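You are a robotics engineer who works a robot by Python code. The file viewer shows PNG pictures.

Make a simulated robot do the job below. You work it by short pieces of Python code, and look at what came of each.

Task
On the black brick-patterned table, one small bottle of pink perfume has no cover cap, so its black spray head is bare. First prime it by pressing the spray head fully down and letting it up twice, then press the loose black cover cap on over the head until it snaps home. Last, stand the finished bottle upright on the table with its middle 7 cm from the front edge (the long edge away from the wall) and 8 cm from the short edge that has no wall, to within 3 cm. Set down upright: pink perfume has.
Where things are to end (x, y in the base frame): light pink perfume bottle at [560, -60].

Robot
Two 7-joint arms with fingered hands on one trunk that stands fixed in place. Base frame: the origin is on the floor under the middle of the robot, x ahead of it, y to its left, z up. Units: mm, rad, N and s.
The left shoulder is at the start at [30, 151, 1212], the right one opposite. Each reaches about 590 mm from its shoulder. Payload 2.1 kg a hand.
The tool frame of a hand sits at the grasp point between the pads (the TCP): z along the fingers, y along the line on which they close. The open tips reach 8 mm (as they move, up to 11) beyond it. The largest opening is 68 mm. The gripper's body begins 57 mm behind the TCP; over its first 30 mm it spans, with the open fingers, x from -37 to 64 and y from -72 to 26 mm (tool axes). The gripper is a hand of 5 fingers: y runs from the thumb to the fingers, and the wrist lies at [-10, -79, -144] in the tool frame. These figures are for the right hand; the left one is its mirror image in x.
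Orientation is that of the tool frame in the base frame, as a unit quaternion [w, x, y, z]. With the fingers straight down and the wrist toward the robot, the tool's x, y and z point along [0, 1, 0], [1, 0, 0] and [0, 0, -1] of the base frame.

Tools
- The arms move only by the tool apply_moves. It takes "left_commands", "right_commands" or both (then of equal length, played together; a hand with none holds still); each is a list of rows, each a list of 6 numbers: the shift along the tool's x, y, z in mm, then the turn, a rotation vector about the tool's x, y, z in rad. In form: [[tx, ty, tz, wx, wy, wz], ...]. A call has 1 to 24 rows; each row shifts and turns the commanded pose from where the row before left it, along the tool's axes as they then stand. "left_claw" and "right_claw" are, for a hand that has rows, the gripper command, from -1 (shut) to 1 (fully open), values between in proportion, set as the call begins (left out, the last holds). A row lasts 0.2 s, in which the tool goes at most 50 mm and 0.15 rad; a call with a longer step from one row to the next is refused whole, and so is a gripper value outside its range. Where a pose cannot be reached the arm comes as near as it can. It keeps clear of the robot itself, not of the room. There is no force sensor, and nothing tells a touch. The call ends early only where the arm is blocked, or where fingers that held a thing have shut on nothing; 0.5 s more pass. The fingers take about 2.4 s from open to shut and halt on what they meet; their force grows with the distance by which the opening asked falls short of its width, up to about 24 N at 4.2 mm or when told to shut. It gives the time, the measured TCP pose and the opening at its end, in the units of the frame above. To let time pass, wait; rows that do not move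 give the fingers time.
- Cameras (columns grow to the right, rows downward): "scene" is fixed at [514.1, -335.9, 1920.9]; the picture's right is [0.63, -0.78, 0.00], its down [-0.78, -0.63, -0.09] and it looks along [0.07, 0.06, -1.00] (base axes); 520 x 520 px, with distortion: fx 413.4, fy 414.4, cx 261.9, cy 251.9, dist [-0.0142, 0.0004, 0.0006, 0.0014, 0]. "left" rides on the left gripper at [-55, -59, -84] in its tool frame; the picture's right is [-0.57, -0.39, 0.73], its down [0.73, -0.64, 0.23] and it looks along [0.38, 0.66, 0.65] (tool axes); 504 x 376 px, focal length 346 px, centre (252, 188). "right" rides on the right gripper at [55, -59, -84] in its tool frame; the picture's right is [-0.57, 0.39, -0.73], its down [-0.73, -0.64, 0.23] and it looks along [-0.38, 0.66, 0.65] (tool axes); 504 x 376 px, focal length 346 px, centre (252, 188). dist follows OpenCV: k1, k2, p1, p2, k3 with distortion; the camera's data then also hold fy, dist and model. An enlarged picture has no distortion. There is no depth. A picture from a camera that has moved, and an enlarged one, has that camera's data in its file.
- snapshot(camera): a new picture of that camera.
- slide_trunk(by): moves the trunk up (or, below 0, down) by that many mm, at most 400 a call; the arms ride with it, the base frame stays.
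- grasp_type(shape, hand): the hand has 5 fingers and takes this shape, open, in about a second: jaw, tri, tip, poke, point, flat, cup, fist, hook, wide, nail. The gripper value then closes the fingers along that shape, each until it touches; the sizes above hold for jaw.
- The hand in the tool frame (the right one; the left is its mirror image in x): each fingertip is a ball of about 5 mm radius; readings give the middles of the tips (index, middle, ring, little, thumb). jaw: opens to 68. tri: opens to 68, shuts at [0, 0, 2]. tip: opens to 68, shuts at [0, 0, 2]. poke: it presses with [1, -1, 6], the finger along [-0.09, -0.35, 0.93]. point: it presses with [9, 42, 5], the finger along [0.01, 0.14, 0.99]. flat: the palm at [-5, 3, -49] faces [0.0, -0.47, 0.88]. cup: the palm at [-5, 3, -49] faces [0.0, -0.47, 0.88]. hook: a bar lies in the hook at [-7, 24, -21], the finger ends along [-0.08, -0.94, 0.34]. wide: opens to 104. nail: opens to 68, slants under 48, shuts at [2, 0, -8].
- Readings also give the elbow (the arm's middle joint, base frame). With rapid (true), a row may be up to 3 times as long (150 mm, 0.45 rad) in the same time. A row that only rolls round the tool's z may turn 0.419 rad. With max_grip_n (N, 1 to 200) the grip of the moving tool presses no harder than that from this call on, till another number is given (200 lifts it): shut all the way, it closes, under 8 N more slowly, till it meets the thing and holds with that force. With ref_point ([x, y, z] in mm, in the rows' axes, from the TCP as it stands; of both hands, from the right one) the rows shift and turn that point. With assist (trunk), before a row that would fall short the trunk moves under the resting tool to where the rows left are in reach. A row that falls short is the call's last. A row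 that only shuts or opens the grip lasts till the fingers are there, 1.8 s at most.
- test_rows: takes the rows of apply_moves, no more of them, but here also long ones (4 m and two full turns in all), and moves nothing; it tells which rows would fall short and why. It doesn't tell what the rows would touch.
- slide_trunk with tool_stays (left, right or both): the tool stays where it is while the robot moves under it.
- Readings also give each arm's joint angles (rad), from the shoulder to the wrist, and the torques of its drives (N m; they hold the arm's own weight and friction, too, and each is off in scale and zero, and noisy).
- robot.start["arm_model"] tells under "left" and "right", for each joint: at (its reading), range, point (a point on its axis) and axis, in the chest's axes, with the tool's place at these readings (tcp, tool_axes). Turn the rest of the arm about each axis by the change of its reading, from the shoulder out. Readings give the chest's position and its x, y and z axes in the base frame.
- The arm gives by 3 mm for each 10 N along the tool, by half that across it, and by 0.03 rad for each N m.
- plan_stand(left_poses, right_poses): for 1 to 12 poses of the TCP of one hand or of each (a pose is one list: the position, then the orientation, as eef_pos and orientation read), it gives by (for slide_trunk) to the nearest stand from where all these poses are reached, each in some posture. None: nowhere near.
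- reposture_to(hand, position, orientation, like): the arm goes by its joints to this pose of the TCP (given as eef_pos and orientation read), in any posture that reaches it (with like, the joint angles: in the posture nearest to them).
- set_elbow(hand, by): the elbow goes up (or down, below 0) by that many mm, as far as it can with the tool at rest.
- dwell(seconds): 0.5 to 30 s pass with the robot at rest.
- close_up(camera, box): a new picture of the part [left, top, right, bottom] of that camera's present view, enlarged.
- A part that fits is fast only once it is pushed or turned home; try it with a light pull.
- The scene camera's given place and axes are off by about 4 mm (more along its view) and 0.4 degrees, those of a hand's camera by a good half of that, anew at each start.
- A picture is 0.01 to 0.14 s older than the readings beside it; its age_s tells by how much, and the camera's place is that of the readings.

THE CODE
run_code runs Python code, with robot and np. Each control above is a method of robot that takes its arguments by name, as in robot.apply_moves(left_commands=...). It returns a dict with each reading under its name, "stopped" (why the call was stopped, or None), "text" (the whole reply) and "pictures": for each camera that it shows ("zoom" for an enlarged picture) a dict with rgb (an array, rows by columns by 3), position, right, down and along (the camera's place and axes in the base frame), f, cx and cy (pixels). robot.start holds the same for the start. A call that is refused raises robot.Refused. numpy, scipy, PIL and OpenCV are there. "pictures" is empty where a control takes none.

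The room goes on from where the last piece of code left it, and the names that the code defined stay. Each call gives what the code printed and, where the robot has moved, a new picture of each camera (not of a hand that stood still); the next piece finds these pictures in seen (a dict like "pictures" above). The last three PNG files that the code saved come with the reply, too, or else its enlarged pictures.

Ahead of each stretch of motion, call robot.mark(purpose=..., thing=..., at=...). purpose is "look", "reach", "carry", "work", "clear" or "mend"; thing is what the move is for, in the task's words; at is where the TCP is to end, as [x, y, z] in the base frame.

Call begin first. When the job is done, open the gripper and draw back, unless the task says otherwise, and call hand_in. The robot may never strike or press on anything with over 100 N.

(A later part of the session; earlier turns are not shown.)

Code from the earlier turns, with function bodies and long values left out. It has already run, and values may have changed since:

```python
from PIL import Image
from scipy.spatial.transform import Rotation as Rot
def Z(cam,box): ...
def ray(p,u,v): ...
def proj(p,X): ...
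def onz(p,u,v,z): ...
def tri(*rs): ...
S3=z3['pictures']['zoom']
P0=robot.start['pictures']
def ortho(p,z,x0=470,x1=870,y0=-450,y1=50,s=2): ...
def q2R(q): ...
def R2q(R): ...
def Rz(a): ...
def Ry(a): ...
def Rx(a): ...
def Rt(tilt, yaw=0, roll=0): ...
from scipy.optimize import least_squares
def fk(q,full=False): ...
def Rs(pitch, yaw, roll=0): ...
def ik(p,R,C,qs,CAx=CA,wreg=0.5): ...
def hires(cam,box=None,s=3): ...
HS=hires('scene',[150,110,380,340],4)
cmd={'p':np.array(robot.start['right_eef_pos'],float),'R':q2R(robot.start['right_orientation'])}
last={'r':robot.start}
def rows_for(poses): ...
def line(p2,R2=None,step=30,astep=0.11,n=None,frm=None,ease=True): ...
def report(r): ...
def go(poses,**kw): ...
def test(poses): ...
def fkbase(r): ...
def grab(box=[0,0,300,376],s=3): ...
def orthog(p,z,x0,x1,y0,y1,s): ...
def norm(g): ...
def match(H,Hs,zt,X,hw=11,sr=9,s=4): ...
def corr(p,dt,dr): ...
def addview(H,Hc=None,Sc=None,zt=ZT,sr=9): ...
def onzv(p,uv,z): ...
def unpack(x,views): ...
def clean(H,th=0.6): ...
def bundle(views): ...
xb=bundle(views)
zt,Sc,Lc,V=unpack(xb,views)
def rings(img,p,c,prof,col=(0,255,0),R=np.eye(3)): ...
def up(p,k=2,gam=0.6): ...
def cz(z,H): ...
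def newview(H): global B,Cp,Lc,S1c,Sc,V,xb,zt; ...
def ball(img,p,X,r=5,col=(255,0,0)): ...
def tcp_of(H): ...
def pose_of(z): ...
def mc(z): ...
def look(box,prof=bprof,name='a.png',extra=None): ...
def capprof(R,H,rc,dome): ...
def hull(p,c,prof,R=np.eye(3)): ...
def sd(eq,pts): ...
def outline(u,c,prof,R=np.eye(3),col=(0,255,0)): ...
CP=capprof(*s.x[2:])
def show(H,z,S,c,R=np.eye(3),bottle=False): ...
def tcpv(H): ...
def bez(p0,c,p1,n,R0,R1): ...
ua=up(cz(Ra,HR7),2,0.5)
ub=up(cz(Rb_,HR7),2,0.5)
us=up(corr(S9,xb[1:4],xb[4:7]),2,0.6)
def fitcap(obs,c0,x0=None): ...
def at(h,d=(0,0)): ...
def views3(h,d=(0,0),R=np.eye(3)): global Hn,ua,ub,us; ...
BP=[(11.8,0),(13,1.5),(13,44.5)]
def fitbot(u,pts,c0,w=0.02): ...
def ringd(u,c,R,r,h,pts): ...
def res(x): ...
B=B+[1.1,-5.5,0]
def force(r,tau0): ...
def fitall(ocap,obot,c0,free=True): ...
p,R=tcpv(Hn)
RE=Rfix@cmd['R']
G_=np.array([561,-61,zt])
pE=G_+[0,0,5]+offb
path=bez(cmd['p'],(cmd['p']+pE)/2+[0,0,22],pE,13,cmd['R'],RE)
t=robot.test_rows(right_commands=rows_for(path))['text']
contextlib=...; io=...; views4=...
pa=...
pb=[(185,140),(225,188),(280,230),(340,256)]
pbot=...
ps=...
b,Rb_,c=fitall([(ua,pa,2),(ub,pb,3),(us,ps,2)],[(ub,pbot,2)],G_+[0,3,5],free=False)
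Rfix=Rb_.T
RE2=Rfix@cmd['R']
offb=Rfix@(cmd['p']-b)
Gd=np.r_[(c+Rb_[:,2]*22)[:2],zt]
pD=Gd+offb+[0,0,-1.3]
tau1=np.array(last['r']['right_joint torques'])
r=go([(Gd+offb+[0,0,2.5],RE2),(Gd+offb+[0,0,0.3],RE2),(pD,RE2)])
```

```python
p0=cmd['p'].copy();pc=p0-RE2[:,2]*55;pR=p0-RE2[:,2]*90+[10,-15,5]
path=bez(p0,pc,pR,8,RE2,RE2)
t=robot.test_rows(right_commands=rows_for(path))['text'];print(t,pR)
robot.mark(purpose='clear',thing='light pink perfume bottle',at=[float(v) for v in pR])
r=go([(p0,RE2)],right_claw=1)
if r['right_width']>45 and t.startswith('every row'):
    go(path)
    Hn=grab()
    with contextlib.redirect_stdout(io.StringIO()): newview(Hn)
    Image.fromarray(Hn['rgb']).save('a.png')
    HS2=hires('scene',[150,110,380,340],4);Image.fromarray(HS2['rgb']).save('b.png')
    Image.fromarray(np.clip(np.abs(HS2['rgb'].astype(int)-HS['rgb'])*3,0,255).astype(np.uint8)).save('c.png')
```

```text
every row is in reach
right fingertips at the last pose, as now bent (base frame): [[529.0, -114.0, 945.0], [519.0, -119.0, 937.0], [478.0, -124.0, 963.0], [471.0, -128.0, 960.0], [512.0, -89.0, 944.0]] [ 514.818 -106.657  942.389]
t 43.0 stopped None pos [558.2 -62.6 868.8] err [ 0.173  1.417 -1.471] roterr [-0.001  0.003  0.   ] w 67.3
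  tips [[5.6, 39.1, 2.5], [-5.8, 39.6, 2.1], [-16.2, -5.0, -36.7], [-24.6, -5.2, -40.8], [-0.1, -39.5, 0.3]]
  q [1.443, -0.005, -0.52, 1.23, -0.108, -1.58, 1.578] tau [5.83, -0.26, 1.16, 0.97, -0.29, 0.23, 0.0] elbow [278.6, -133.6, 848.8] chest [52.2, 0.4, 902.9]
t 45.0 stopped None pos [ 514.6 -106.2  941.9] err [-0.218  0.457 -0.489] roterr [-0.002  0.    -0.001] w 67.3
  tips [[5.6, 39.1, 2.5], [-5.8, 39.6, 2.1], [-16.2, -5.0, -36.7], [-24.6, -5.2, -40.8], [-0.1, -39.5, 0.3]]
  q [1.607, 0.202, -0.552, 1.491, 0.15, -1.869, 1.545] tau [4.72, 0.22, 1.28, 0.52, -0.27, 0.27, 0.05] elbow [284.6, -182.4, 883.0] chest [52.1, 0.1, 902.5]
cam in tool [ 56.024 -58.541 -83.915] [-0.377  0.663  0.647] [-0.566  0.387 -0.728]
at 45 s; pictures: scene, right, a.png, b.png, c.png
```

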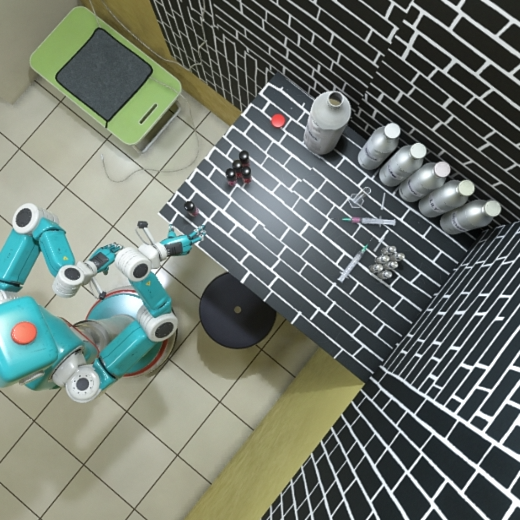

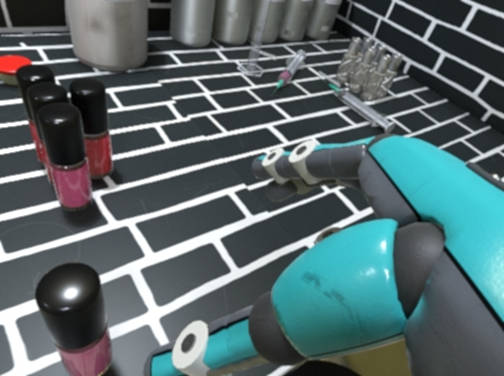

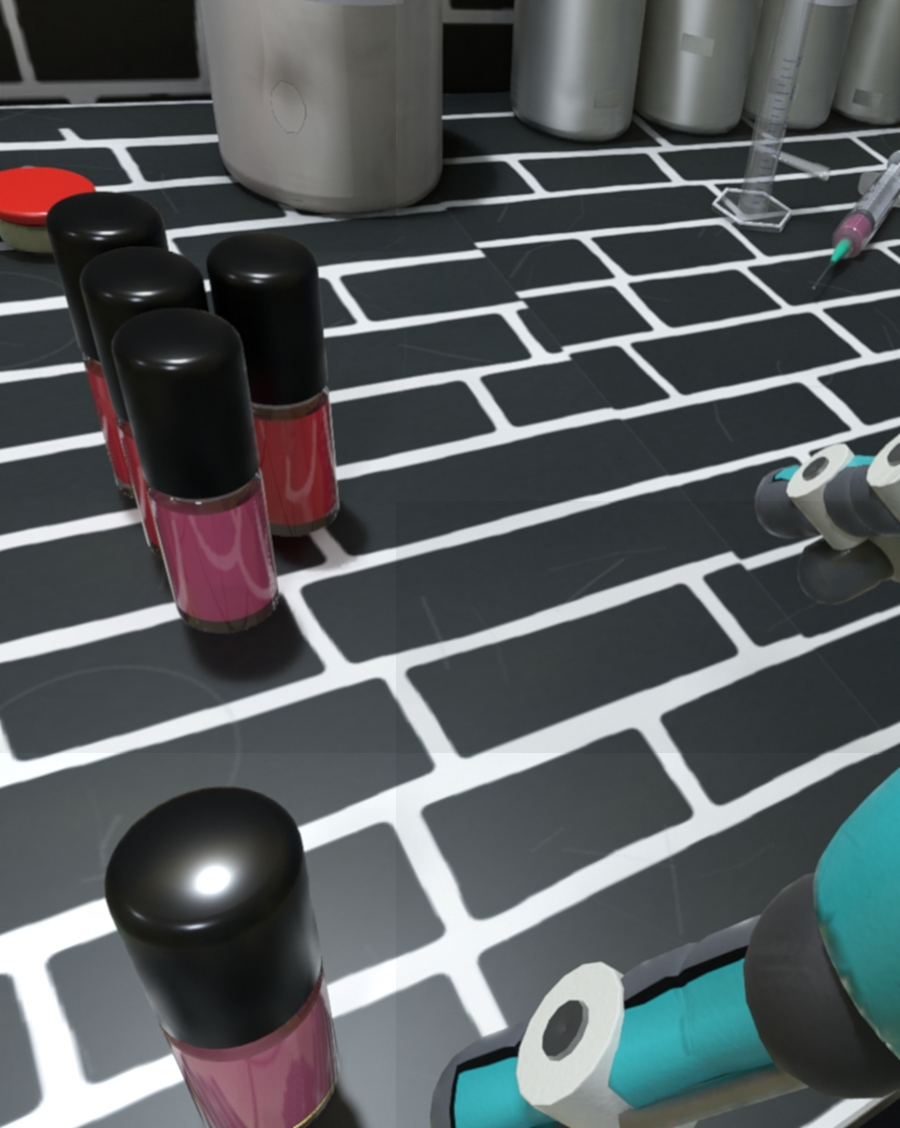

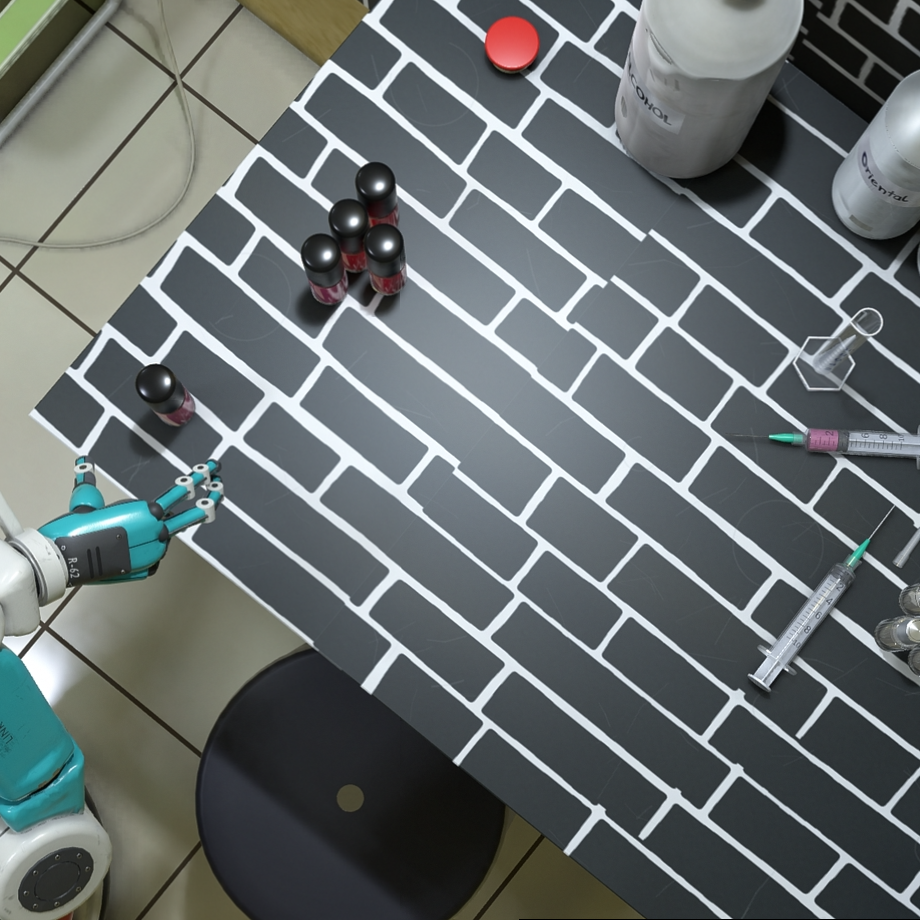

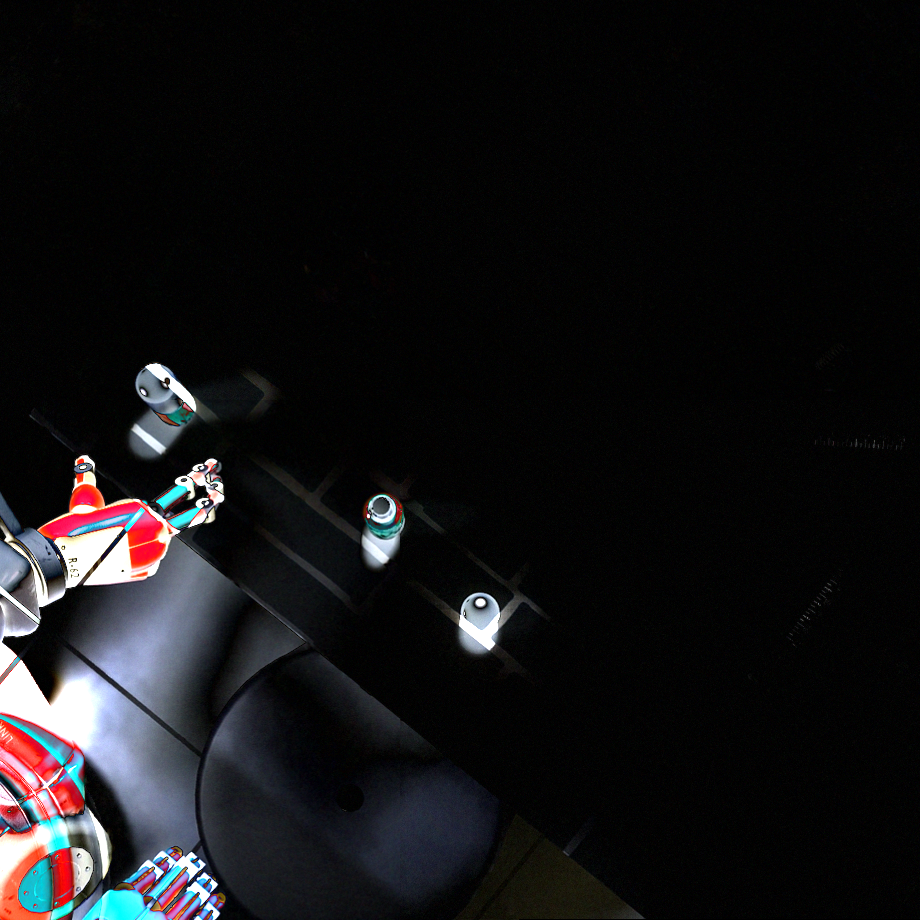

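```python
Hc=V[-1]
X=onz(Sc,156,383.5,zt+85);corner=onz(corr(S3,xb[1:4],xb[4:7]),25,347,zt)
print('bottle',X[:2],'from front',X[0]-corner[0],'from short edge',corner[1]-X[1])
X2=onz(Sc,321.5,253.5,zt+85)
for n,box,Xi in (('a',[0,255,160,375],X),('b',[0,95,160,215],X2)):
    u=up(cz(Z('right',box),Hn),2,0.6);bb=np.r_[Xi[:2],zt]
    outline(u,bb+[0,0,48.8],CP);outline(u,bb,BP,col=(255,255,0));Image.fromarray(u['rgb']).save(n+'.png')
```

```text
bottle [560.351 -60.034] from front 66.61149324629025 from short edge 76.08885149544142
at 45 s; pictures: a.png, b.png
```

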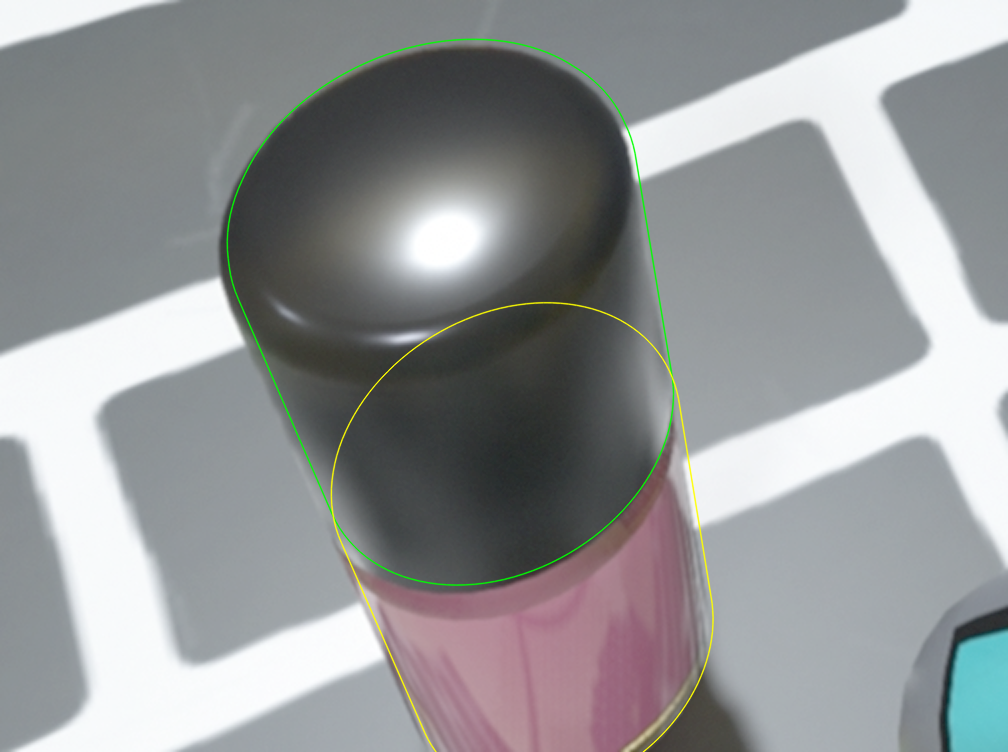

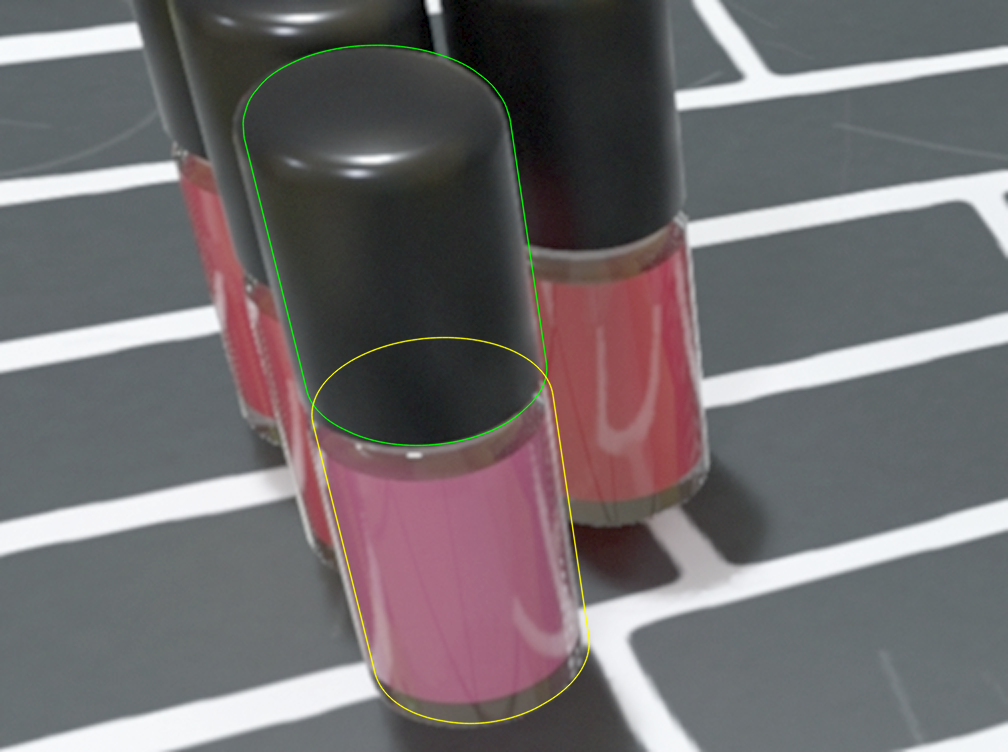

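Request:
hand_in()

```text
Handed in.
```

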